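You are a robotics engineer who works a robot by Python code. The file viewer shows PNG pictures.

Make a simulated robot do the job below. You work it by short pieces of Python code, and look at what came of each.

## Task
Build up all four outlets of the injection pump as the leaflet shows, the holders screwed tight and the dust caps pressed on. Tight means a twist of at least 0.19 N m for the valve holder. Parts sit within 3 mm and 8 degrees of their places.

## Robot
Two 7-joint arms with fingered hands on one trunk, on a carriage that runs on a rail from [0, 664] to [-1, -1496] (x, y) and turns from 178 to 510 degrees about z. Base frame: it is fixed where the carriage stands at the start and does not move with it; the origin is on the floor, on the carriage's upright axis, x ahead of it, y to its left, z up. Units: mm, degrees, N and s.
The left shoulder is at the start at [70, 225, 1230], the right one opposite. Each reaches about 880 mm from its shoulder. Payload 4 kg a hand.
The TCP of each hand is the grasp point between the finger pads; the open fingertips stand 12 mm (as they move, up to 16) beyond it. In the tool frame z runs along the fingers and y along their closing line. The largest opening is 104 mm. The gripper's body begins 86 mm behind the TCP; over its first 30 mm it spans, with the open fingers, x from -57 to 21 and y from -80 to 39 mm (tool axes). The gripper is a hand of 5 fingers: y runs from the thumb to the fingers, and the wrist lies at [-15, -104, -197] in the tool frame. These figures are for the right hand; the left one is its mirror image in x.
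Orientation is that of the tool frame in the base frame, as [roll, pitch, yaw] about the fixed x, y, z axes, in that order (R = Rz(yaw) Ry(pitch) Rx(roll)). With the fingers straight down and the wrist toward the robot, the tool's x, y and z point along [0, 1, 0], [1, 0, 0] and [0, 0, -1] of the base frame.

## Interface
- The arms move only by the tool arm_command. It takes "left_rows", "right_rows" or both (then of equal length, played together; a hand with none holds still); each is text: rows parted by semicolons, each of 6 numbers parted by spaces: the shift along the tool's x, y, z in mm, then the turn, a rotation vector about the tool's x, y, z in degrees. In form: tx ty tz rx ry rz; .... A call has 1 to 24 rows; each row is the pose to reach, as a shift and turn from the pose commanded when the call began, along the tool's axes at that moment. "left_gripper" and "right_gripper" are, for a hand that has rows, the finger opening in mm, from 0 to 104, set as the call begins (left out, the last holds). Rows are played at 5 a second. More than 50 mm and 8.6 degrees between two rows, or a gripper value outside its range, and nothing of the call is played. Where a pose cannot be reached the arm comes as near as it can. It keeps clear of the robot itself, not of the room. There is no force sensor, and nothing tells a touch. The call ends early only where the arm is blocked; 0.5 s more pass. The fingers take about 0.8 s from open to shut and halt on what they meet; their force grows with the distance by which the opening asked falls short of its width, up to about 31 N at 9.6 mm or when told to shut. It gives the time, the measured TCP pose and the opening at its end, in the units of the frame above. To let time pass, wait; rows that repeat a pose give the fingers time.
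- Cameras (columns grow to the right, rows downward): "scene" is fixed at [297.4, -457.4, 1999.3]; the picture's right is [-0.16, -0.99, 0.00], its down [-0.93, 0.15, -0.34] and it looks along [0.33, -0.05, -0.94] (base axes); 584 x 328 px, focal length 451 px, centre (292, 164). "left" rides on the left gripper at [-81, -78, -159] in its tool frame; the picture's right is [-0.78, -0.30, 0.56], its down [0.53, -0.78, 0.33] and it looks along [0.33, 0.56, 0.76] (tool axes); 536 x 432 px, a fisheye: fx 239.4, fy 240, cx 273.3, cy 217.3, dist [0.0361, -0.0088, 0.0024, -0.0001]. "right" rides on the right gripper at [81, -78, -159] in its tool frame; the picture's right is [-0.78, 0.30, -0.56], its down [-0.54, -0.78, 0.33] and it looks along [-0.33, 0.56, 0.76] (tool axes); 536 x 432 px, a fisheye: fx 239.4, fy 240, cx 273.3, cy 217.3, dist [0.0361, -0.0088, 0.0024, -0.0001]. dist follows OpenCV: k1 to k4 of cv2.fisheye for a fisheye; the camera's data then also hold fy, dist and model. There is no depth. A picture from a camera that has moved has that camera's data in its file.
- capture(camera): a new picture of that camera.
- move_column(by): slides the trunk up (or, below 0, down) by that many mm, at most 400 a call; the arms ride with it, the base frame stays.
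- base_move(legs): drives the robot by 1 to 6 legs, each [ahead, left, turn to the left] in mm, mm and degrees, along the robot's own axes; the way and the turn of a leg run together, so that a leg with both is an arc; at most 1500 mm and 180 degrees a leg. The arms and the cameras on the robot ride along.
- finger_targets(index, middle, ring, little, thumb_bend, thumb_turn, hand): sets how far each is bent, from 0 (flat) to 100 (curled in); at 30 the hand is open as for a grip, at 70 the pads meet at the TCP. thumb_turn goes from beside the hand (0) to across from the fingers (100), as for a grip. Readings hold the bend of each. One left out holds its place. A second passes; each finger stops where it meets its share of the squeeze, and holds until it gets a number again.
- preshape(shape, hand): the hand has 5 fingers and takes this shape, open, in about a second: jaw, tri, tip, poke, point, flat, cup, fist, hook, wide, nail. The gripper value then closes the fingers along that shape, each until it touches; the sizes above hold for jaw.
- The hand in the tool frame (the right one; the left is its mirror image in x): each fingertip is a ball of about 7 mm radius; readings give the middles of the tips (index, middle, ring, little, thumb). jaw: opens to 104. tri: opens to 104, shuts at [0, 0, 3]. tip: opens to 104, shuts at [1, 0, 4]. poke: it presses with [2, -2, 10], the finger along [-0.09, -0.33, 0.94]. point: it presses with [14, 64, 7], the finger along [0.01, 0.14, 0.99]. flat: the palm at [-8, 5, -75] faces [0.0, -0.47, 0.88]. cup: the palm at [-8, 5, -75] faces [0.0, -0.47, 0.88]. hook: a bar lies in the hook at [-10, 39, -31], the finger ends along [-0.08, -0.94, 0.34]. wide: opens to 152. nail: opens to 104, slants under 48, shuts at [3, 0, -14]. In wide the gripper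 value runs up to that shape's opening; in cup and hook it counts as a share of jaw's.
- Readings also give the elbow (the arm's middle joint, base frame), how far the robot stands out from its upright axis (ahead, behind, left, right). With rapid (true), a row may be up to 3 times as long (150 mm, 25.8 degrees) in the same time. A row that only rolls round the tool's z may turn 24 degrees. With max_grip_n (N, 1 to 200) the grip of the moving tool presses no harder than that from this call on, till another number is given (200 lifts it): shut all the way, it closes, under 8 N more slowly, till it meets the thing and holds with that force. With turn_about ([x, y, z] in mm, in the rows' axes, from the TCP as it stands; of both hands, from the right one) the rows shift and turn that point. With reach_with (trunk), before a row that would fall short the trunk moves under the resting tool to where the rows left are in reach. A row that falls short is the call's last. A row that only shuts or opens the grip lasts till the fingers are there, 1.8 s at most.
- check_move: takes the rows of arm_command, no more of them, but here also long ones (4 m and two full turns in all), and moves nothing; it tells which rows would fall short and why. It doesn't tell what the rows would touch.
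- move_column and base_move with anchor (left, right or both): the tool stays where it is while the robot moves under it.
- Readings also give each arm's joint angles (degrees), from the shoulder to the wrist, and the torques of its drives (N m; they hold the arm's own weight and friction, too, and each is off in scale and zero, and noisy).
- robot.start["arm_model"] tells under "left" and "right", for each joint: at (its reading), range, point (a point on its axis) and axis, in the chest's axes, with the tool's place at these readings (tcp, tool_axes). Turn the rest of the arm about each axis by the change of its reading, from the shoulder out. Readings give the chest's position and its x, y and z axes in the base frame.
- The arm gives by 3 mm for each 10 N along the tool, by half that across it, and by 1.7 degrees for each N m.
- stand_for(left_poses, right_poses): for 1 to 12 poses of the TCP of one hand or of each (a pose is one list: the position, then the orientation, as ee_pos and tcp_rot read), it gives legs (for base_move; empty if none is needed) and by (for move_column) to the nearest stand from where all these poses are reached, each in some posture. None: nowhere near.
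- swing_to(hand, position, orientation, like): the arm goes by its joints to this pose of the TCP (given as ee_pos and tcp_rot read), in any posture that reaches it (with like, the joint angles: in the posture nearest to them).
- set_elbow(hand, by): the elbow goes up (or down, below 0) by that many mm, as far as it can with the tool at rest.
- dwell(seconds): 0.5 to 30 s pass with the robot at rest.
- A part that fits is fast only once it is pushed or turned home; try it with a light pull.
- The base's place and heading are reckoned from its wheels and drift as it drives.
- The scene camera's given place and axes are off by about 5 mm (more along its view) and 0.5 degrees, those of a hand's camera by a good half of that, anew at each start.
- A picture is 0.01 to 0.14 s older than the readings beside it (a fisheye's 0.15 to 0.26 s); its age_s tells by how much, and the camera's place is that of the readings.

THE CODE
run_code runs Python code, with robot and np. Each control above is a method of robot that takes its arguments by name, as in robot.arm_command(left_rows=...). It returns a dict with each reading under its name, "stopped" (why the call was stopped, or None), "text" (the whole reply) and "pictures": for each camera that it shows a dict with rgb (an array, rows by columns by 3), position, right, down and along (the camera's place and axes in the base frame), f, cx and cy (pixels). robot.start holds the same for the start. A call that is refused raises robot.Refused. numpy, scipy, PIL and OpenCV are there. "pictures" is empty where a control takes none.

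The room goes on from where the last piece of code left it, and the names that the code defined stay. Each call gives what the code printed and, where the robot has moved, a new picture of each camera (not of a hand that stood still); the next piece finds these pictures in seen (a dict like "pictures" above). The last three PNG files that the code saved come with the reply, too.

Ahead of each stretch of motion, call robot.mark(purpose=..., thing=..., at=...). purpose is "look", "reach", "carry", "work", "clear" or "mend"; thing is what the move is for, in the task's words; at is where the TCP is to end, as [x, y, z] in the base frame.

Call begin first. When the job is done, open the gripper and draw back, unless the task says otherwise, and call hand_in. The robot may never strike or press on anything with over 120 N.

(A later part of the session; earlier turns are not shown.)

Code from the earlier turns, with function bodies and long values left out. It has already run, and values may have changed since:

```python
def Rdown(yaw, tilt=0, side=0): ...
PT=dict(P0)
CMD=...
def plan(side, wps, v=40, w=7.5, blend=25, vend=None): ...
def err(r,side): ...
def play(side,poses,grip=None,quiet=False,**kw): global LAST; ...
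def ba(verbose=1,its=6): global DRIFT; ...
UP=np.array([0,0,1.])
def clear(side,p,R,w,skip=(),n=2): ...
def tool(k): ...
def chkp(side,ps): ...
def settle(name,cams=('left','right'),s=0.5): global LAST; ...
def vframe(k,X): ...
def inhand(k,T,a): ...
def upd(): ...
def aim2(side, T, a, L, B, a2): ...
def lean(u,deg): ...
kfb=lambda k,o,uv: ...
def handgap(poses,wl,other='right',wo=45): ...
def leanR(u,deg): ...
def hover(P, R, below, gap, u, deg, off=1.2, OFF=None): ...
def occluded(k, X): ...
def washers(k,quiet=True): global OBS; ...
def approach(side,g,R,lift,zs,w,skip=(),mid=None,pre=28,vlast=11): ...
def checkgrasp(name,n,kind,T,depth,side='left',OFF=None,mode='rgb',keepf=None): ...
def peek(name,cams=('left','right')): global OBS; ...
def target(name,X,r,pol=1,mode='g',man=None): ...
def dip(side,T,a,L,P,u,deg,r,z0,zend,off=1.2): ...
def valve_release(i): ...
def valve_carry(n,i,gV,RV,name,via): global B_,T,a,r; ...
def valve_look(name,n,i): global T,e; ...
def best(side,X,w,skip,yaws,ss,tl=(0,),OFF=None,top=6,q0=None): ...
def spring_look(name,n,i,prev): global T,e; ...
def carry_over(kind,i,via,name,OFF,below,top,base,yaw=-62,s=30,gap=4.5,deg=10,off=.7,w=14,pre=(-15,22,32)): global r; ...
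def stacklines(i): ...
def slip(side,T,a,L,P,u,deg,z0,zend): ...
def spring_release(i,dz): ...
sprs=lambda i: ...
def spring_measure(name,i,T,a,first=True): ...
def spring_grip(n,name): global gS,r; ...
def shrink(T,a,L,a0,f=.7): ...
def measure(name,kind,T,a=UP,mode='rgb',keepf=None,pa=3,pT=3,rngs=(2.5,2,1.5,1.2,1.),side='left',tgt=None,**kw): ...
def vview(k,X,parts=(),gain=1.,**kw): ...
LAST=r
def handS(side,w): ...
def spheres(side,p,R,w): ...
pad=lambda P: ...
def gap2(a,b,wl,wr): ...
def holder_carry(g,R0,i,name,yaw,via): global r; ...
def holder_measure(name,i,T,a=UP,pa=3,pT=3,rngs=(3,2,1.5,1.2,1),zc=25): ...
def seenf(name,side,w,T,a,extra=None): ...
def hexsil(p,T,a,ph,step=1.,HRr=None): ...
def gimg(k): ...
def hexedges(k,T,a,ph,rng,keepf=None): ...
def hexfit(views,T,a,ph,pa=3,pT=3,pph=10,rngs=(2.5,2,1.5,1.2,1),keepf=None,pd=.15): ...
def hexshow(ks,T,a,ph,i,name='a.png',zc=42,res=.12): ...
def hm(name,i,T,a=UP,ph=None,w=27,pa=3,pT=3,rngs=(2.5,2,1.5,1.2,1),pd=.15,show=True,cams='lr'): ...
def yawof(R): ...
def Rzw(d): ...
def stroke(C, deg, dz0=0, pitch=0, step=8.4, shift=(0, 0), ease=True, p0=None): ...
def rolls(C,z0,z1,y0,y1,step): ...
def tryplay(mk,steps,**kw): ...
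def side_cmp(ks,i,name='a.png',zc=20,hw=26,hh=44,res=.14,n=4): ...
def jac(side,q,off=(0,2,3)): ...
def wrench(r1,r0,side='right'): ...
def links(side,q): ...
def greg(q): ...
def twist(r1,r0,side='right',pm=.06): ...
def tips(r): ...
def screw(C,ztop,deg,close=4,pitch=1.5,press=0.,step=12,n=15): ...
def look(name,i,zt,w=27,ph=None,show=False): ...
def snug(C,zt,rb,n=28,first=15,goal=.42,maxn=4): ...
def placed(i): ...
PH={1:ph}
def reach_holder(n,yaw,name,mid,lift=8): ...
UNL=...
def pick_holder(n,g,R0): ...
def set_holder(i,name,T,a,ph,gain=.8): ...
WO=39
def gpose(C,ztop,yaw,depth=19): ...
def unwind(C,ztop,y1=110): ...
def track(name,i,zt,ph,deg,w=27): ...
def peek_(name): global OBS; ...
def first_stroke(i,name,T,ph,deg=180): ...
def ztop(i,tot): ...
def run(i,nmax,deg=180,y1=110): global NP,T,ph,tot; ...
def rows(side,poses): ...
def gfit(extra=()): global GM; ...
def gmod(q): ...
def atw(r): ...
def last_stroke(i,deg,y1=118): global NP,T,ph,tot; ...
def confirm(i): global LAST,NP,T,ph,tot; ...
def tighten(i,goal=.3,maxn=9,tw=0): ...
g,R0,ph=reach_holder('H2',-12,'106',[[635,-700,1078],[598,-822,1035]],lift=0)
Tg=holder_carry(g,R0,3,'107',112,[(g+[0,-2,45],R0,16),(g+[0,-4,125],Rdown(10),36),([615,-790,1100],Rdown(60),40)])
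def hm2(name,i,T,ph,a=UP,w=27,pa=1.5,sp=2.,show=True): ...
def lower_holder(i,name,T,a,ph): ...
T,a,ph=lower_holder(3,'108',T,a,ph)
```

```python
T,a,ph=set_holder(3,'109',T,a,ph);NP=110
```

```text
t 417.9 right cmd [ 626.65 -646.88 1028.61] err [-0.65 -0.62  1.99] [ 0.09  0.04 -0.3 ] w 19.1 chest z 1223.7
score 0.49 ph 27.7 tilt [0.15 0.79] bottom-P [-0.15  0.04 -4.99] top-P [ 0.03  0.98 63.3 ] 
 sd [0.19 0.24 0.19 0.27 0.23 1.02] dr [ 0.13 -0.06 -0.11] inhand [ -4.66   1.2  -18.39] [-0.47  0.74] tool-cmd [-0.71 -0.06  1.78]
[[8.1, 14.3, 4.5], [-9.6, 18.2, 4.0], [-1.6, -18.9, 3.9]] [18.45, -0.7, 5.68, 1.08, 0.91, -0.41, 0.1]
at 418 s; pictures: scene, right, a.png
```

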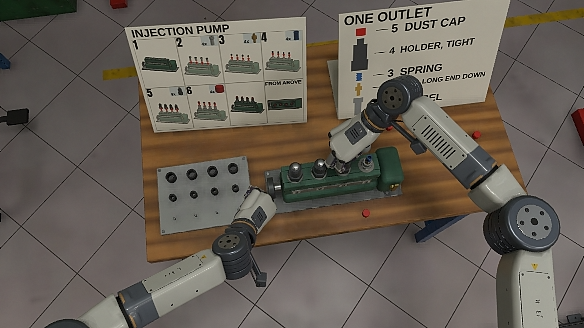

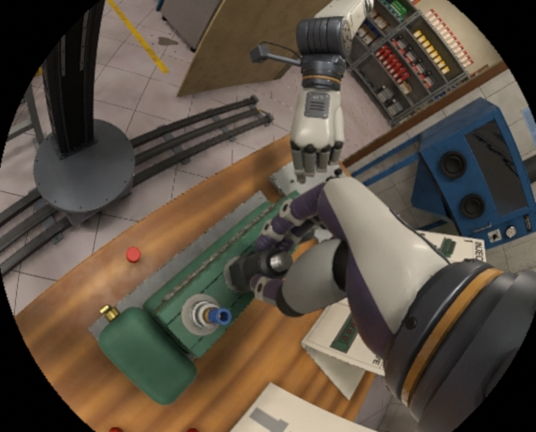

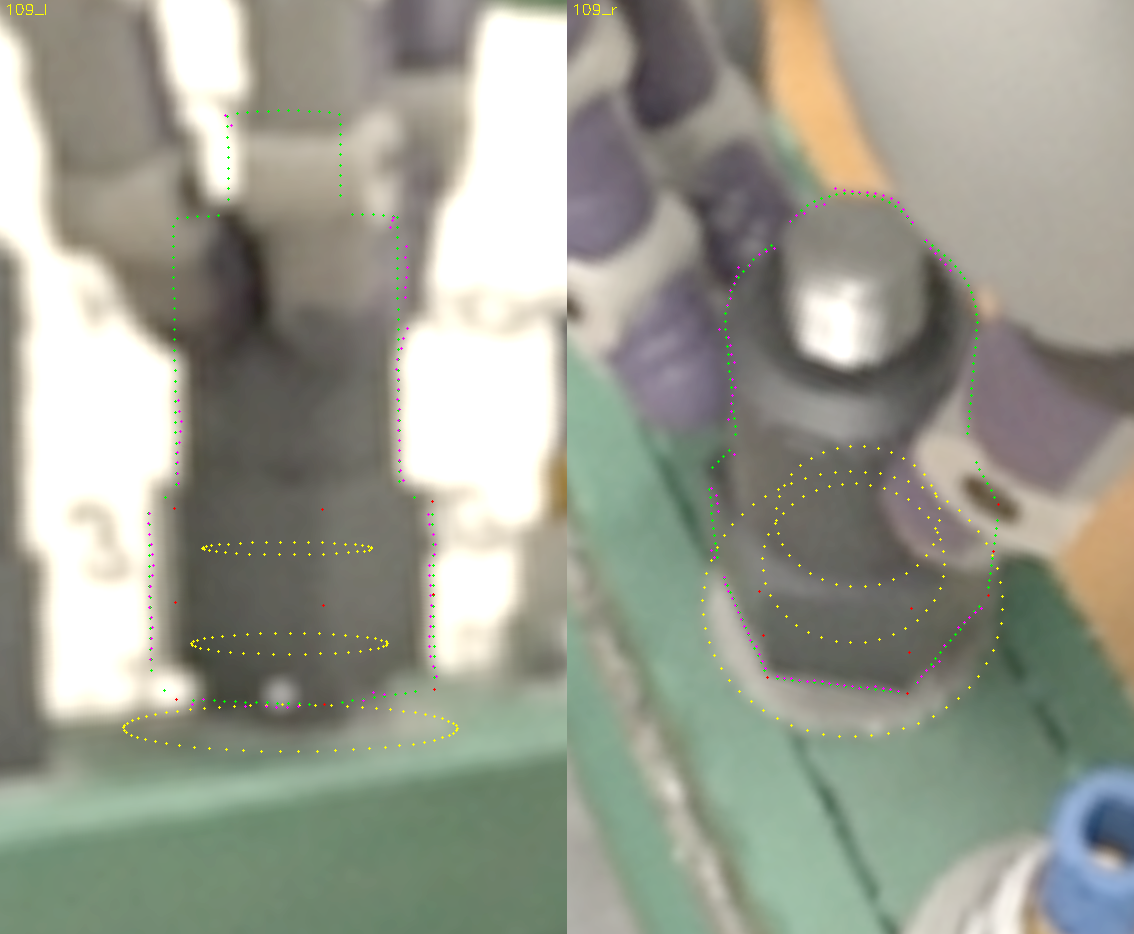

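```python
def first_stroke(i,ih,deg=185):
    P=PT['P%d'%i];p,R=CMD['right'];C0=p+R@np.array([*ih,0]);C=P+[1.3,1.5,0]
    S_=stroke(C0,deg,0,1.5,step=12,shift=(C-C0)[:2]);robot.mark(purpose='work',thing='valve holder',at=list(S_[-1][0]))
    print(round(min(gap2(CMD['left'],b,22,27) for b in S_)),min(clear('right',p,R,27,('v%d'%i,'P%d'%i),1)[0] for p,R in S_));assert chkp('right',S_)
    r=play('right',S_);print(tips(r));return C
ph0=ph;C=first_stroke(3,(-3.,1.1));T,ph,lag=track(str(NP),3,ztop(3,185),ph,185);NP+=1;tot=185-lag
def gripok():
    th=LAST['right_fingertips'][4];return abs(th[0])<4.5 and th[1]<-14
def run(i,nmax,deg=180,y1=110):
    global NP,T,ph,tot
    for j in range(nmax):
        if not gripok():print('THUMB');break
        unwind(C,ztop(i,tot),y1);screw(C,ztop(i,tot),deg,step=13);T,ph,lag=track(str(NP),i,ztop(i,tot+deg),ph,deg);NP+=1;tot+=deg-lag;print('total',round(tot))
        if abs(lag)>14 or np.linalg.norm(err(LAST,'right')[0][:2])>5.5:print('STOP');break
if abs(lag)<14:run(3,3,190,116)
side_cmp(['109_l',str(NP-1)+'_l'],3,'b.png',zc=8,hw=24,hh=22,res=.11,n=3)
```

```text
132 (10.4, 'h2', 8)
every row is in reach
t 422.2 right cmd [ 633.64 -641.68 1027.84] err [-0.74 -1.52  2.66] [-0.16 -0.15 -0.  ] w 19.8 chest z 1223.8
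[[8.1, 14.3, 4.5], [-9.0, 18.7, 3.0], [0.0, -17.3, 2.1]]
110 score 0.37 ph 24.4 lag 1.7 bottom -4.61 inhand [ -4.63   2.16 -18.75] err [-0.74 -1.52  2.66] j7 -0.03
t 430.4 right cmd [ 630.77 -642.46 1029.92] err [-1.67 -3.24  0.78] [ 0.03 -0.1  -0.3 ] w 21.1 chest z 1226.5
[[7.5, 16.6, 3.9], [-8.9, 16.5, 3.5], [1.5, -19.3, 3.8]] [19.13, -2.09, 6.85, -1.06, -0.32, -0.22, 0.13]
111 score 0.39 ph 14.7 lag 0.3 bottom -7.33 inhand [  0.24   1.8  -16.94] err [-1.67 -3.24  0.78] j7 0.13
total 373
t 439.6 right cmd [ 630.77 -642.46 1029.13] err [-0.17 -2.04  1.07] [-0.45 -0.23 -0.4 ] w 22.4 chest z 1221.9
[[8.8, 15.9, 3.8], [-9.8, 16.5, 4.0], [-0.7, -19.1, 2.1]] [18.59, -1.77, 6.8, -0.81, 0.0, -0.61, 0.01]
112 score 0.44 ph 10.9 lag 6.2 bottom -5.67 inhand [ -1.29   1.29 -17.88] err [-0.17 -2.04  1.07] j7 0.01
total 557
t 448.7 right cmd [ 630.77 -642.46 1028.35] err [-2.57 -1.34  0.25] [-0.32  0.01 -0.2 ] w 21.6 chest z 1232.6
[[8.8, 17.7, 2.8], [-8.9, 17.4, 3.9], [-0.4, -17.8, 2.3]] [19.69, -2.0, 6.8, -1.13, -0.57, 0.19, 0.15]
113 score 0.39 ph 0.7 lag -0.3 bottom -8.48 inhand [ -1.02   2.94 -16.31] err [-2.57 -1.34  0.25] j7 0.15
total 747
at 449 s; pictures: scene, right, b.png
```

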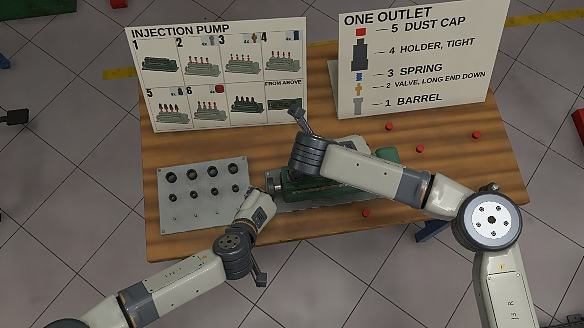

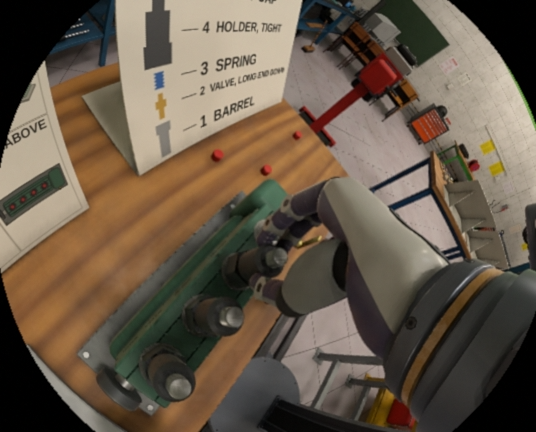

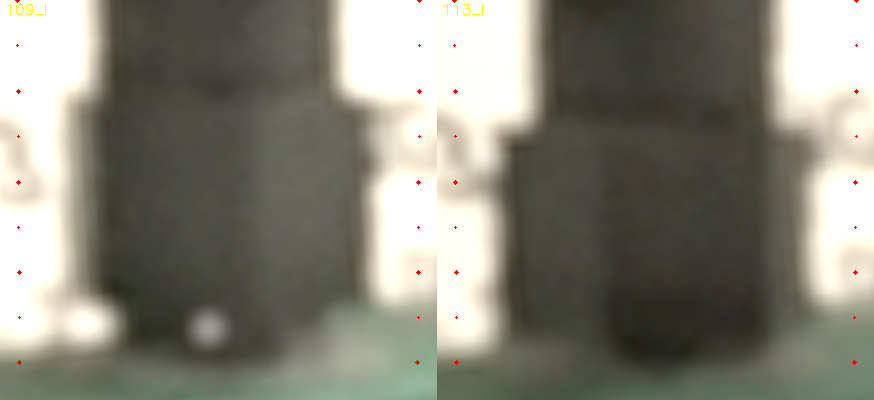

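```python
run(3,3,190,116)
side_cmp(['109_l',str(NP-1)+'_l'],3,'b.png',zc=8,hw=24,hh=22,res=.11,n=3)
```

```text
t 457.9 right cmd [ 630.77 -642.46 1027.55] err [-1.07 -3.14 -0.25] [ 0.1   0.03 -0.1 ] w 20.0 chest z 1230.5
[[8.1, 16.9, 4.0], [-9.0, 15.8, 5.1], [-1.5, -19.2, 2.1]] [18.6, -1.59, 6.66, -1.06, -0.34, -0.04, 0.07]
114 score 0.42 ph 55.3 lag 4.6 bottom -7.42 inhand [  0.33   0.2  -18.92] err [-1.07 -3.14 -0.25] j7 0.07
total 932
t 466.9 right cmd [ 630.77 -642.46 1026.79] err [-0.87 -2.84  0.01] [-0.32  0.01  0.  ] w 20.5 chest z 1230.7
[[8.7, 15.9, 3.9], [-10.2, 15.8, 4.1], [0.1, -18.6, 2.3]] [18.09, -1.57, 5.69, -0.07, -0.03, -0.56, 0.02]
115 score 0.49 ph 45.3 lag 0.0 bottom -8.02 inhand [ -0.62   1.17 -17.83] err [-0.87 -2.84  0.01] j7 0.02
total 1122
t 475.7 right cmd [ 630.77 -642.46 1025.96] err [-1.27 -2.24  1.74] [-0.18  0.26 -0.1 ] w 21.2 chest z 1218.7
[[9.3, 16.1, 4.0], [-9.2, 17.2, 3.8], [1.5, -18.8, 2.4]] [17.52, -1.88, 6.08, -0.8, -0.17, 0.03, 0.06]
116 score 0.40 ph 56.9 lag 21.6 bottom -8.75 inhand [ -1.12   1.52 -17.91] err [-1.27 -2.24  1.74] j7 0.06
total 1291
STOP
at 476 s; pictures: scene, b.png
```

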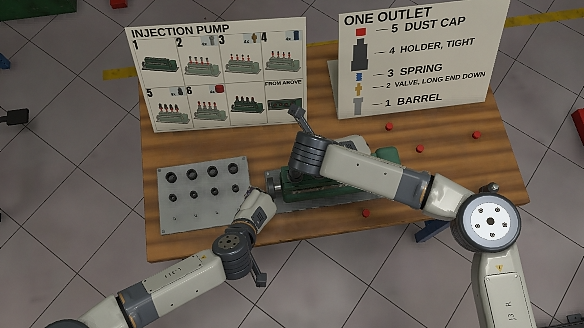

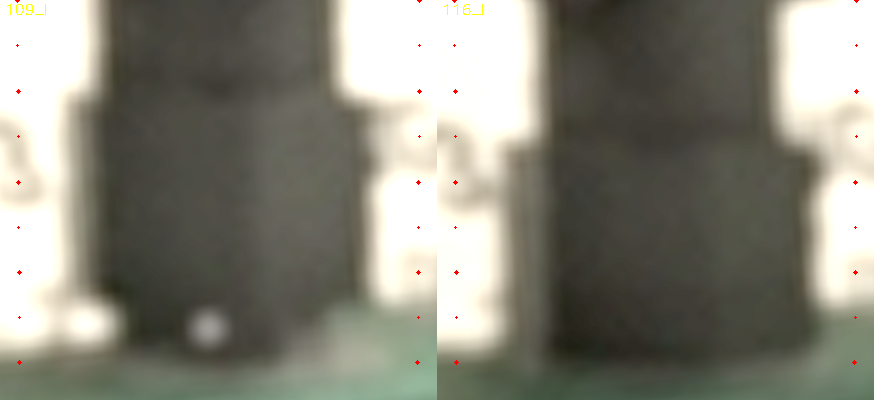

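```python
atw(LAST);T,a,p2=hm2('116',3,np.array([*PT['P3'][:2],ztop(3,1310)]),35.3,pa=.3,sp=.7)
```

```text
F tool [ 0.9 -2.   2.4] M [-0.02  0.01] cw twist 0.02 +- 0.05 d [-1.34 -1.68 -0.02  0.27  0.35  0.52 -0.01] res [0.04 0.56 0.06 0.21 0.01 0.02 0.  ]
0.411 [-0.66  0.16 -8.47] [ 0.4  -0.05] 32.1
0.406 [ 0.52 -1.04 -8.51] [0.01 0.08] 37.1
0.402 [-0.58  0.05 -8.52] [0.33 0.01] 32.6
0.401 [-0.69  0.18 -8.45] [ 0.35 -0.06] 32.4
inhand [ -1.12   1.38 -18.2 ] [0.24 0.36] tool-cmd [-0.55 -1.06  1.09]
at 476 s; pictures: a.png
```

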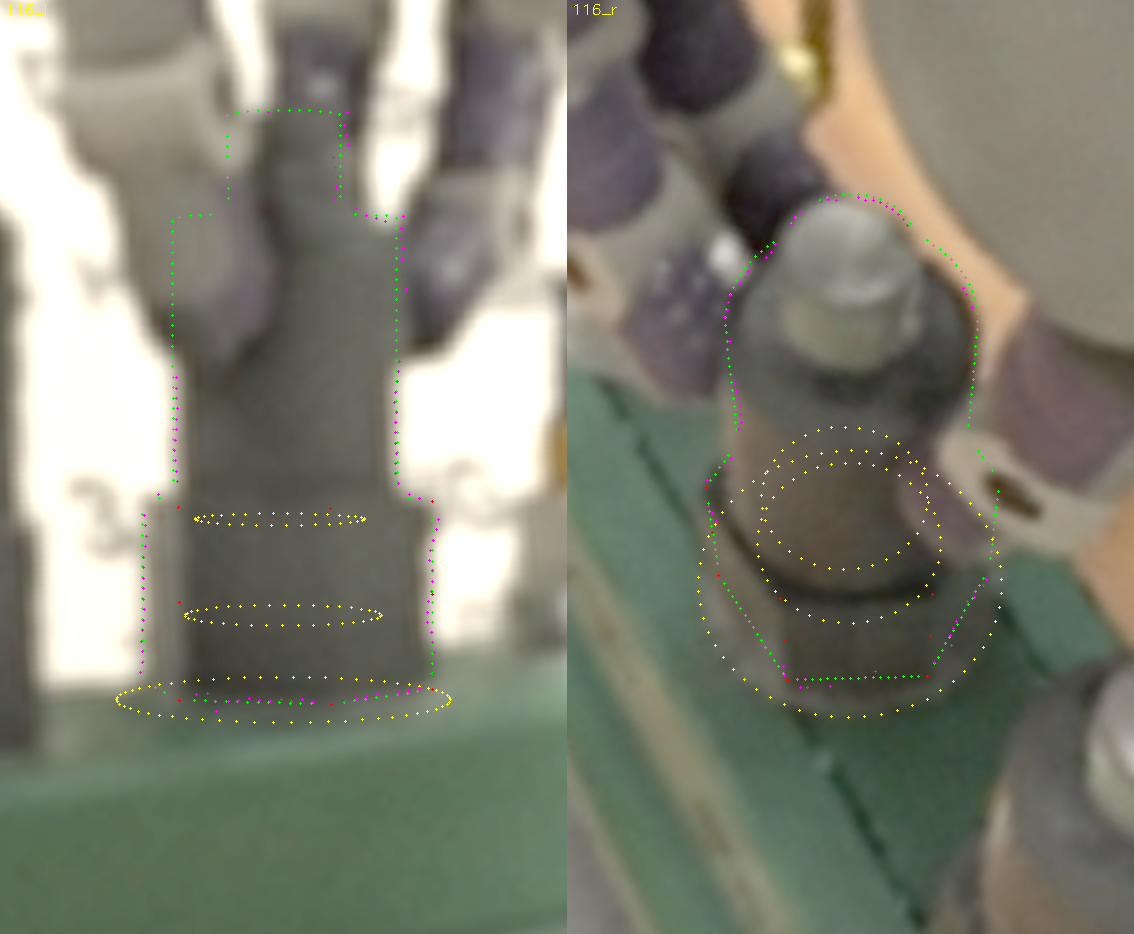

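```python
ph=34.;tot=1313
def track(name,i,zt,ph,deg,w=27):
    peek_(name);ex=(ph-deg)%60;Tq=np.array([*PT['P%d'%i][:2],zt]);kf=seenf(name,'right',w,Tq,UP);ks=[name+'_l',name+'_r'];res=[]
    for p0 in(0,10,20,30,40,50):
        o=hexfit(ks,Tq,UP,ex+p0,.3,[.6,.6,.6],10,(2,1.5,1.2,1),kf);lag=(o[2]-ex+20)%60-20;res.append((hexfit.score-.03*(abs(lag)>12),o,hexfit.E))
    sc,(T,a,ph2),hexfit.E=max(res,key=lambda s:s[0]);lag=(ph2-ex+20)%60-20
    print(name,'score %.2f ph %.1f lag %.1f bottom %.2f'%(sc,ph2,lag,T[2]-68.3-PT['P%d'%i][2]),'inhand',inhand(name+'_r',T,a)[0],'err',err(LAST,'right')[0],'j7',LAST['right_joint torques'][6]);return T,ph2,lag
def tighten(i,goal=.28,maxn=9,tw=0):
    global YT
    zt=PT['P%d'%i][2]+59.2;out=[];YT=yawof(CMD['right'][1])
    robot.mark(purpose='work',thing='valve holder',at=list(CMD['right'][0]))
    for j in range(maxn):
        y=yawof(CMD['right'][1])-(10 if tw<.11 else 7 if tw<.19 else 4.5);r=play('right',[gpose(C,zt,y)],quiet=True);e=err(r,'right')[0];print(round(y),tips(r),e,end=' ');tw=atw(r);out.append(tw)
        th=r['right_fingertips'][4]
        if th[0]>3 or th[0]<-4.5 or th[1]>-13 or np.linalg.norm(e[:2]-[-1,-1])>4.5:print('grip yields');break
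        if tw>goal:break
    return out
tw=last_stroke(3,100,116)
if tw<.28 and gripok():
    out=tighten(3,tw=tw);d=YT-yawof(CMD['right'][1]);T,ph,lag=track(str(NP),3,PT['P3'][2]+59.2,ph,d-6);NP+=1;tot+=d-6-lag;print('total',tot)
```

```text
t 482.9 right cmd [ 629.94 -643.94 1025.53] err [-1.04 -2.26  0.17] [-0.16 -0.15  0.  ] w 16.7 chest z 1220.4
[[8.7, 16.4, 3.7], [-9.1, 16.8, 4.1], [-0.1, -18.3, 3.1]] [17.12, -1.86, 7.88, -0.17, 0.04, 0.48, 0.18]
F tool [ 1.5 -1.4  0.2] M [0.02 0.04] cw twist 0.09 +- 0.05 d [ 0.04 -0.92 -0.27  0.42  0.55  0.09  0.11] res [-0.56  0.19  0.22  0.38 -0.09 -0.03  0.01]
117 score 0.40 ph 58.0 lag 4.0 bottom -8.72 inhand [ -0.55   1.91 -20.74] err [-1.04 -2.26  0.17] j7 0.18
total 1409
6 [[8.7, 16.4, 3.7], [-9.1, 16.8, 4.1], [-1.6, -17.6, 2.3]] [-1.3  -2.06  0.08] F tool [-0.3 -2.5  0.4] M [0.   0.04] cw twist 0.04 +- 0.05 d [-0.62 -0.44 -0.48  0.28  0.53 -0.29 -0.02] res [-0.13  0.41 -0.04  0.4  -0.07  0.01  0.01]
-4 [[9.9, 16.1, 3.4], [-9.9, 17.1, 3.7], [-1.6, -17.6, 2.3]] [-1.2  -2.17 -0.02] F tool [ 0.3 -2.4  0.2] M [-0.02 -0.01] cw twist 0.18 +- 0.05 d [-0.93 -0.56 -0.01  0.82  0.44 -0.17  0.11] res [ 0.38  0.16 -0.16 -0.11  0.04  0.03 -0.  ]
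-11 [[9.9, 16.1, 3.4], [-9.9, 17.1, 3.7], [-3.1, -17.8, 3.3]] [-0.72 -3.02  0.48] F tool [ 0.  -2.3  0.3] M [0.   0.01] cw twist 0.27 +- 0.05 d [-0.1  -0.4  -0.44  0.49  0.53 -0.18  0.19] res [-0.51  0.11  0.25  0.06 -0.03 -0.02 -0.  ]
-15 [[10.5, 14.9, 3.9], [-9.9, 17.1, 3.7], [-3.1, -17.8, 3.3]] [-0.74 -3.11  0.38] F tool [-0.2 -2.4  0.7] M [-0.01 -0.  ] cw twist 0.21 +- 0.05 d [-0.65 -0.74 -0.48  0.63  0.56 -0.19  0.12] res [-0.23  0.36  0.14  0.03  0.    0.01 -0.  ]
-20 [[10.5, 14.9, 3.9], [-9.9, 17.1, 3.7], [-1.1, -18.7, 3.0]] [-0.57 -3.2   0.38] F tool [-0.  -0.5  0.8] M [-0.01  0.02] cw twist 0.25 +- 0.05 d [-0.46 -0.29 -0.31 -0.32  0.27 -0.17  0.17] res [-0.1   0.39 -0.02  0.29 -0.04  0.01  0.01]
-25 [[9.6, 14.8, 4.2], [-10.2, 16.0, 3.9], [9.2, -15.4, 2.9]] [ 0.9  -0.89 -0.02] F tool [-5.3 -4.4 -0.9] M [-0.02  0.01] cw twist 0.08 +- 0.05 d [-1.13  0.47 -0.62  0.84  0.87 -1.15 -0.18] res [ 0.41  0.36 -0.23  0.16  0.01  0.03  0.  ]
grip yields
118 score 0.51 ph 27.3 lag 3.8 bottom -8.43 inhand [  0.     0.26 -19.57] err [ 0.9  -0.89 -0.02] j7 -0.11
total 1439.6669782653184
at 487 s; pictures: scene, right
```

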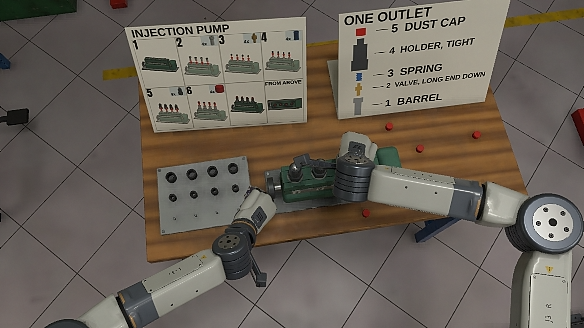

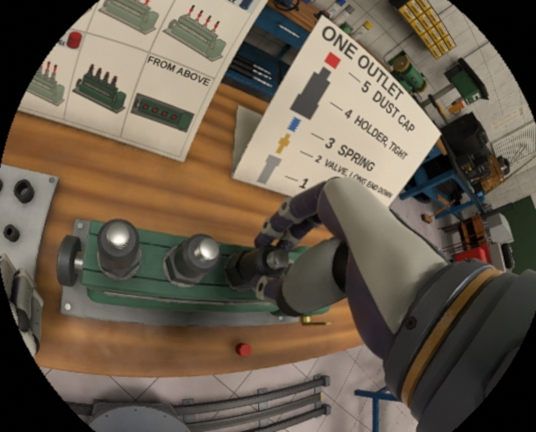

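```python
zt=PT['P3'][2]+59.2;y=yawof(CMD['right'][1])
def resnug(i,y0,sh=-1.2,n=22,goal=.28):
    global C,NP,T,ph,tot
    zt=PT['P%d'%i][2]+59.2;y=yawof(CMD['right'][1]);C2=C+Rdown(y0-12)[:,0]*sh
    robot.mark(purpose='reach',thing='valve holder',at=list(gpose(C2,zt,y0)[0]))
    r=play('right',[gpose(C,zt,y)]*2+rolls(C2,zt,zt,y,y0,21),grip=WO,quiet=True);UNL.append(r);print(tips(r));atw(r)
    robot.mark(purpose='work',thing='valve holder',at=list(gpose(C2,zt,y0-18)[0]))
    r=play('right',[gpose(C2,zt,y0)]*4+[gpose(C2,zt,y0-d) for d in(5,10,13)],grip=0,max_grip_n=n,quiet=True);print(tips(r));tw=atw(r);C=C2
    if tw<goal:tighten(i,goal,3,tw=.2)
    T,p2,lag=track(str(NP),i,zt,ph,2);NP+=1;tot+=2-lag;ph=p2;print('total',tot)
resnug(3,5)
```

```text
[[9.2, 27.2, 3.8], [-8.2, 26.2, 3.8], [-0.6, -28.4, 3.7]]
F tool [-0.2 -0.3 -0.6] M [0.   0.03] cw twist -0.03 +- 0.05 d [ 0.54 -0.27  0.12 -0.29  0.07 -0.   -0.03] res [-0.28  0.31  0.05  0.33 -0.06 -0.    0.01]
[[11.2, 15.1, 4.5], [-7.7, 17.4, 3.8], [-3.9, -17.9, 2.0]]
F tool [ 0.9 -0.1  3. ] M [-0.01 -0.01] cw twist 0.17 +- 0.05 d [-1.7  -0.59 -0.97  0.26  0.35 -0.    0.13] res [ 0.01  0.21  0.02 -0.03  0.02  0.01 -0.  ]
-13 [[10.1, 15.7, 3.4], [-9.2, 17.0, 3.7], [-3.5, -16.7, 2.5]] [-0.88 -0.56  0.1 ] F tool [-2.3 -0.3  0.7] M [-0.02 -0.  ] cw twist 0.33 +- 0.05 d [-0.81  0.98 -0.75 -0.59  0.08 -0.76  0.16] res [ 0.3   0.36 -0.15  0.04  0.02  0.03  0.  ]
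119 score 0.49 ph 26.6 lag 1.3 bottom -9.02 inhand [  0.07   0.6  -18.6 ] err [-0.88 -0.56  0.1 ] j7 0.23
total 1440.3650338532957
at 492 s; pictures: scene, right
```

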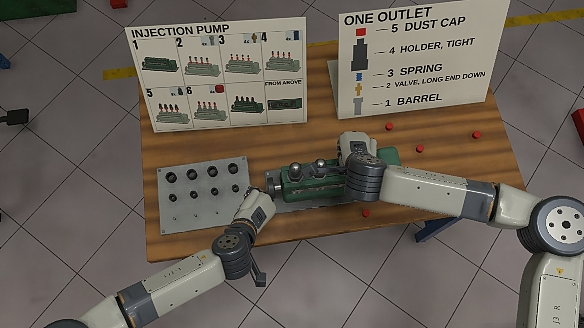

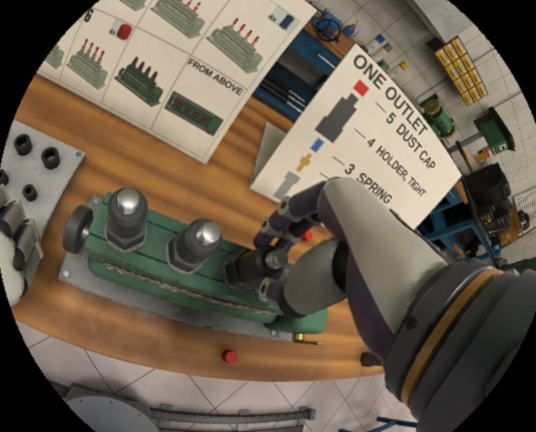

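```python
PH[3]=ph;placed(3);robot.mark(purpose='clear',thing='valve holder',at=list(CMD['right'][0]+[0,0,45]))
r=play('right',[CMD['right']],grip=42,quiet=True);print(tips(r));UNL.append(r)
assert r['right_fingertips'][4][1]<-24
g,R0,ph=reach_holder('H4',25,str(NP),[[625,-740,1078],[550,-985,1030]],lift=48);NP+=1
```

```text
[[8.5, 27.2, 3.2], [-9.4, 27.9, 4.1], [0.9, -29.0, 3.8]]
17 [(6.6, 'h3'), (11.7, 'h3'), (18.1, 'v3'), (29.3, 'v3'), (43.0, 'v4'), (47.2, 'v4'), (65.2, 'v4'), (81.4, 'gov'), (87.9, 'gov'), (106.7, 'gov'), (121.9, 'H4'), (98.8, 'H4'), (73.9, 'H4'), (45.9, 'H4'), (29.2, 'H4'), (17.5, 'H4'), (12.5, 'H4')] 141
every row is in reach
t 497.6 right cmd [  539.96 -1023.55   945.7 ] err [-1.16 -0.65  0.4 ] [-0.18  0.14  0.1 ] w 41.1 chest z 1222.4
score 0.5761550264574532 seen-map [-1.04  0.06  0.01] ph 37.53807013679801 tool-cmd [-1.38 -1.53  1.71] e [ 0.34  1.59 -1.69]
at 498 s; pictures: scene, right, a.png
```

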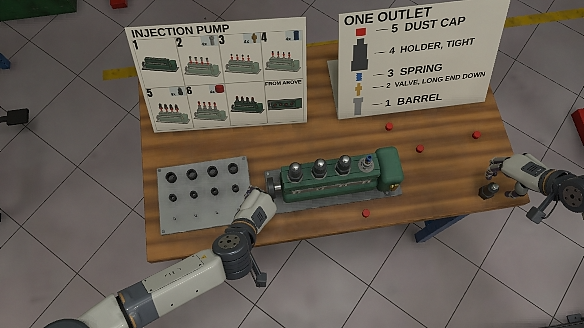

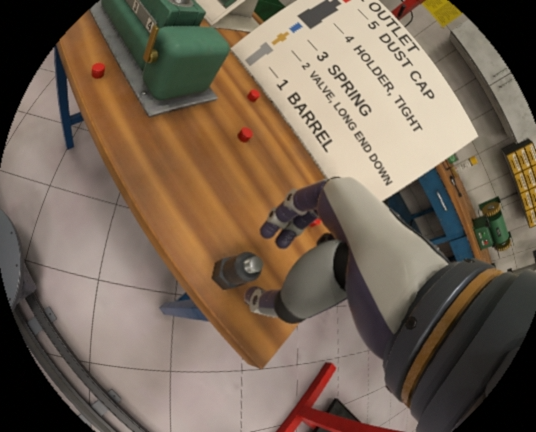

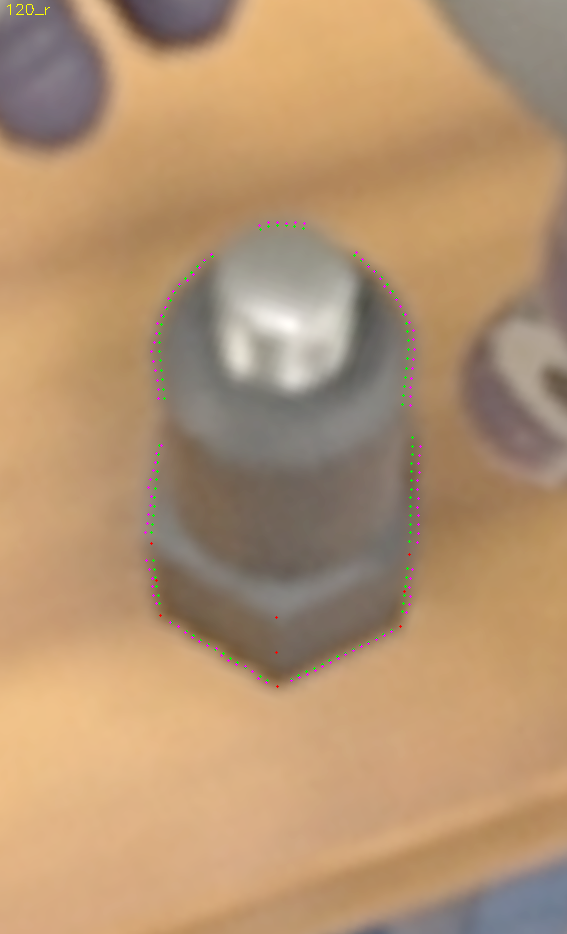

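```python
pick_holder('H4',g-[0,0,.7],R0);phx=(ph+112-25)%60
Tg=holder_carry(g,R0,4,str(NP),112,[(g+[0,0,40],R0,16),([565,-945,1050],Rdown(55),40),([615,-810,1100],Rdown(88),40)])
T,a,ph=hm2(str(NP),4,Tg,phx);NP+=1
```

```text
t 499.5 right cmd [  540.3  -1021.97   909.  ] err [-1.8  -0.63  1.8 ] [-0.18  0.14  0.1 ] w 41.1 chest z 1222.4
t 502.3 right cmd [  540.3  -1021.97   909.  ] err [-3.6  -1.43  2.8 ] [-0.18  0.14  0.1 ] w 20.7 chest z 1222.4
[[8.9, 16.5, 4.4], [-9.9, 17.8, 4.0], [0.1, -17.9, 3.7]]
18 (38.2, 'v3', 13, 17) [(134.4, 'K3'), (134.4, 'K3'), (133.9, 'K3'), (132.4, 'K3'), (132.5, 'K3'), (126.9, 'K2'), (121.3, 'K2'), (111.8, 'gov'), (81.1, 'gov'), (59.8, 'gov'), (71.0, 'gov'), (68.5, 'P4'), (48.5, 'v4'), (24.0, 'v4'), (18.0, 'v4'), (15.1, 'v4'), (10.0, 'v4'), (6.1, 'v4')] 225
every row is in reach
t 506.4 right cmd [ 630.16 -704.69 1081.9 ] err [-2.26 -1.21  0.9 ] [-0.24  0.33 -0.4 ] w 20.7 chest z 1224.4
[[8.9, 16.5, 4.4], [-9.9, 17.8, 4.0], [-25.1, -4.5, -66.6], [-36.6, -6.0, -71.3], [0.1, -17.9, 3.7]] [94.3, 23.8, -87.6, 49.4, 127.1, -92.7, -83.6] ["right joints allow a turn about the tool's z of: [240.0, -30.0]"]
[8, 7] 0 1
0.516 [-2.31 -1.68 48.09] [0.11 1.18] 3.6
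0.510 [-2.31 -1.7  48.06] [0.1  1.26] 3.5
0.505 [-2.32 -1.71 48.1 ] [0.09 1.21] 3.4
0.500 [-2.29 -1.77 48.11] [0.08 1.24] 3.2
inhand [  0.06   1.85 -19.4 ] [-0.21  0.81] tool-cmd [-1.79 -0.55  0.36]
at 507 s; pictures: scene, right, a.png
```

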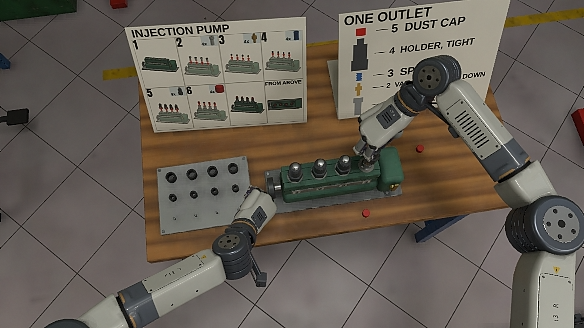

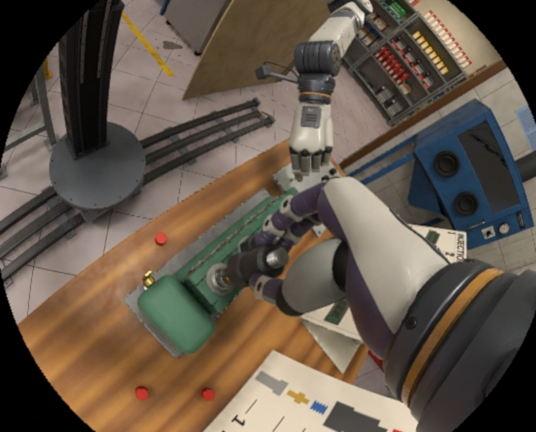

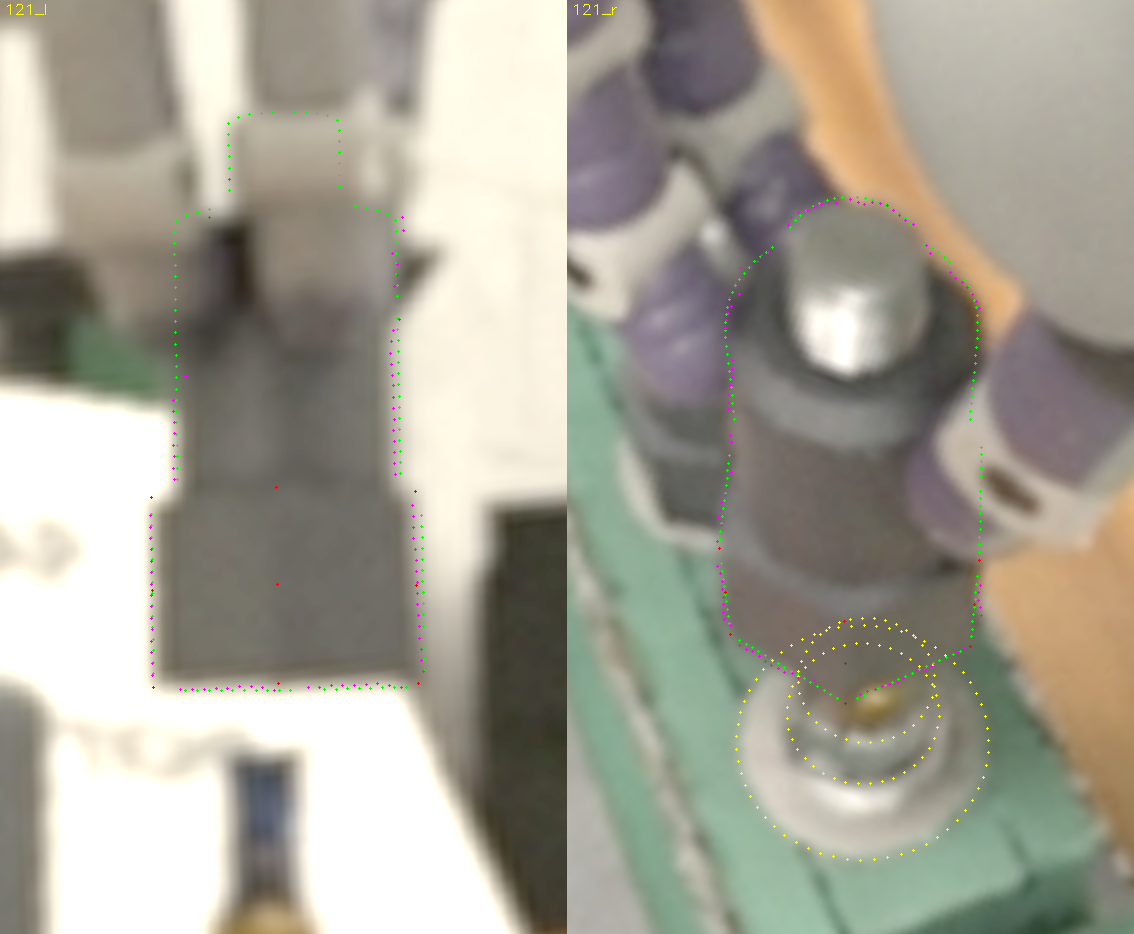

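```python
T,a,ph=lower_holder(4,str(NP),T,a,ph);NP+=1
```

```text
t 508.5 right cmd [ 632.48 -703.   1047.51] err [-1.18 -0.8   1.59] [-0.34  0.3   0.1 ] w 20.4 chest z 1224.4
0.396 [ 1.69  0.13 13.  ] [-0.92  1.76] 5.5
0.395 [ 0.46  1.45 12.66] [0.31 0.8 ] 5.7
0.393 [ 0.47  1.47 12.63] [0.31 0.81] 5.8
0.393 [ 1.63  0.17 12.99] [-0.87  1.74] 5.3
inhand [  0.06   2.03 -18.79] [0.58 1.76] tool-cmd [-1.26  0.13  0.21]
at 509 s; pictures: scene, right, a.png
```

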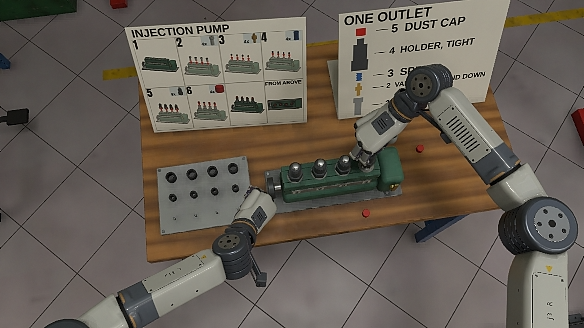

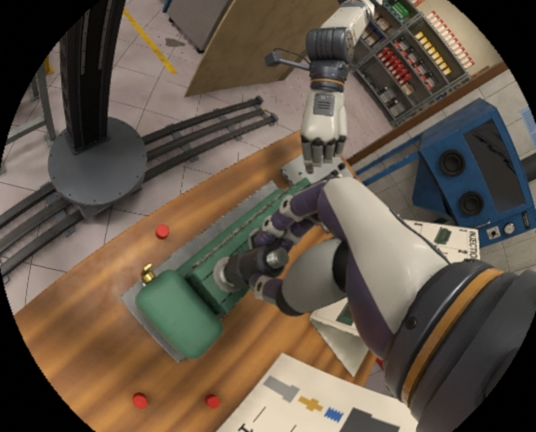

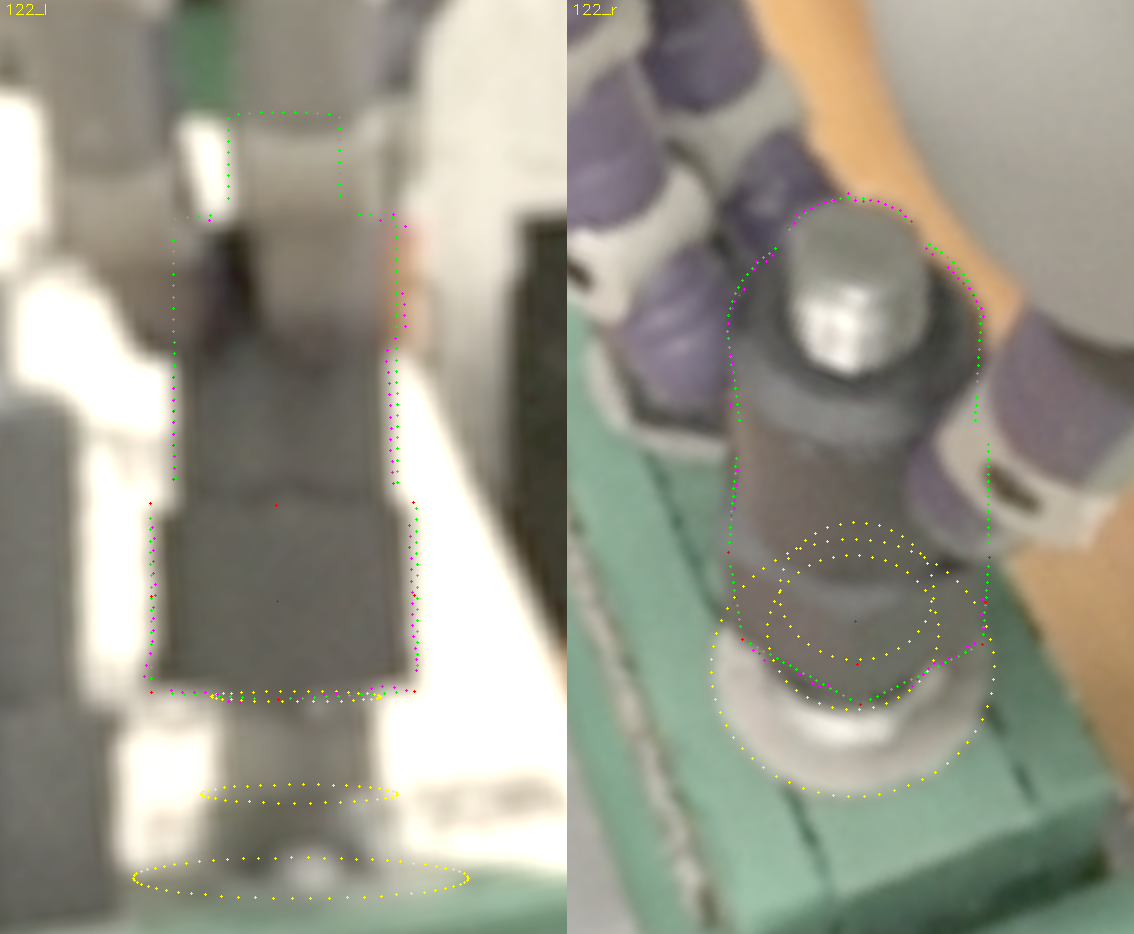

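```python
P=PT['P4'];T,a,ph=set_holder(4,str(NP),P+[.9,1.0,13+68.3],UP,5.,gain=.9);NP+=1
```

```text
t 510.5 right cmd [ 631.67 -703.9  1029.51] err [-2.67 -2.2   7.59] [-0.26  0.11  0.2 ] w 21.2 chest z 1227.0
score 0.53 ph 5.9 tilt [0.04 0.72] bottom-P [-0.99 -2.24 -0.7 ] top-P [-0.95 -1.37 67.59] 
 sd [0.18 0.28 0.3  0.29 0.24 0.87] dr [ 0.07 -0.17 -0.16] inhand [ -0.3    0.97 -18.34] [-0.15  0.47] tool-cmd [-2.64 -1.68  4.98]
[[8.2, 16.9, 3.2], [-8.5, 17.3, 2.6], [0.5, -17.9, 2.7]] [17.66, -1.11, 5.24, 0.14, 0.52, 0.35, -0.01]
at 511 s; pictures: scene, right, a.png
```

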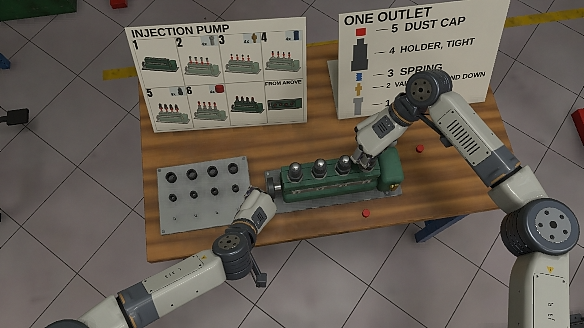

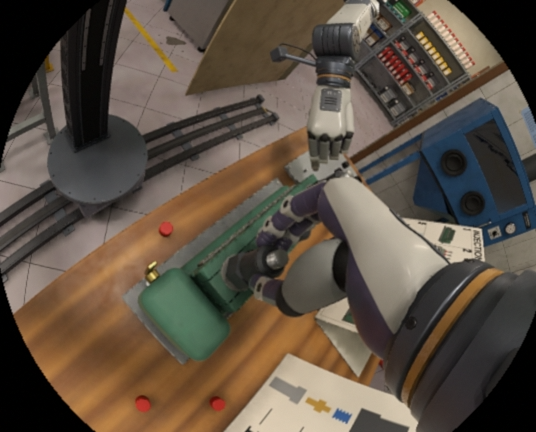

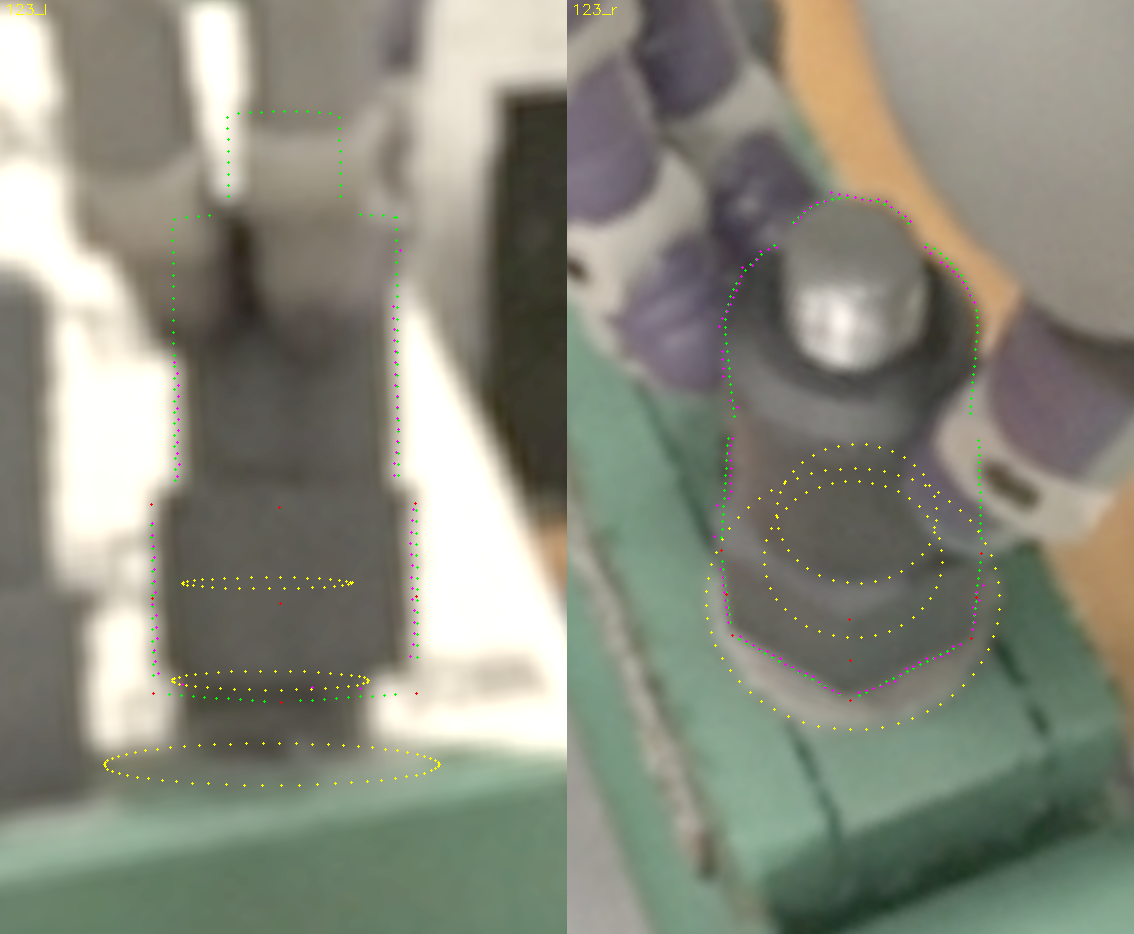

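```python
atw(LAST);T,a,ph=hm2('123',4,P+[-1,-1.3,1.2+68.3],5.9,sp=1.)
```

```text
F tool [-1.1  0.8  4. ] M [0.03 0.01] cw twist -0.01 +- 0.05 d [-2.32 -0.38 -0.94 -0.09 -0.21  0.28 -0.08] res [ 0.23 -0.18 -0.03  0.2  -0.04  0.    0.01]
0.547 [-1.02 -2.52  0.13] [-0.04  0.51] 3.4
0.546 [-1.04 -2.49  0.03] [-0.09  0.58] 3.5
0.531 [-1.   -2.4  -0.12] [-0.03  0.5 ] 4.3
0.523 [-1.01 -2.43 -0.02] [-0.03  0.48] 4.2
inhand [  0.03   0.52 -19.18] [0.  0.3] tool-cmd [-2.64 -1.68  4.98]
at 511 s; pictures: a.png
```

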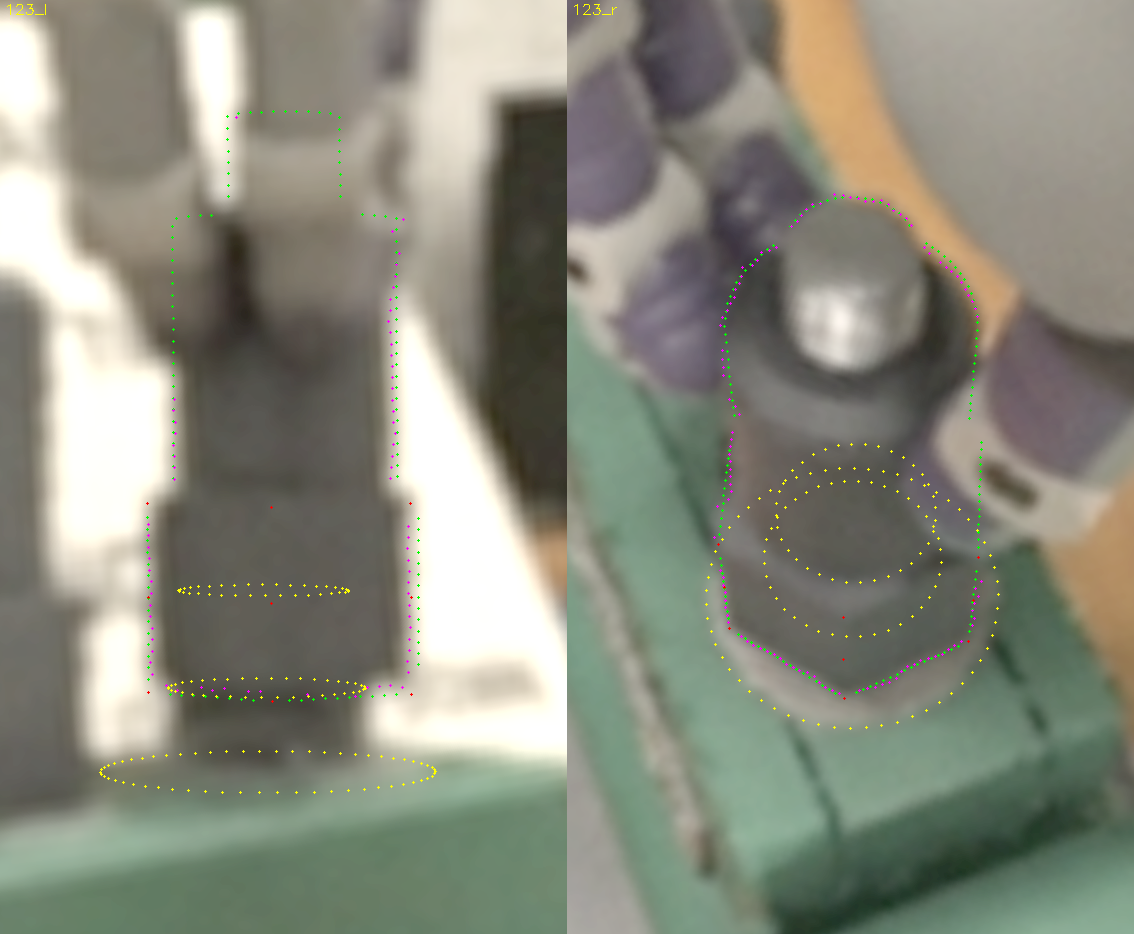

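```python
p,R=CMD['right'];robot.mark(purpose='mend',thing='valve holder',at=list(p+[.7,1.7,0]))
r=play('right',[(p+d,R) for d in([.2,.4,4],[.7,1.7,4.2],[.7,1.7,2.5],[.7,1.7,.8],[.7,1.7,-.3])]);name=str(NP);NP+=1;settle(name);washers(name+'_l');washers(name+'_r');ba(0);atw(LAST)
T,a,ph=hm2(name,4,P+[0,0,-2.5+68.3],5,sp=1.)
```

```text
t 512.4 right cmd [ 632.37 -702.2  1029.21] err [-3.77 -2.5   3.19] [-0.21  0.24  0.  ] w 20.9 chest z 1226.8
F tool [-1.2  2.4  2.2] M [0.03 0.01] cw twist 0.01 +- 0.05 d [-1.42 -1.43 -0.12  0.36  0.31  0.35 -0.03] res [ 0.22 -0.07 -0.04  0.23 -0.04  0.01  0.  ]
0.571 [-0.33 -0.33 -4.43] [0.08 0.67] 5.9
0.569 [-0.33 -0.33 -4.47] [0.07 0.68] 5.8
0.568 [-0.33 -0.32 -4.44] [0.08 0.64] 5.9
0.568 [-0.33 -0.32 -4.45] [0.07 0.66] 5.8
inhand [ -0.33   1.2  -17.87] [-0.08  0.36] tool-cmd [-2.59 -1.81  2.04]
at 513 s; pictures: scene, right, a.png
```

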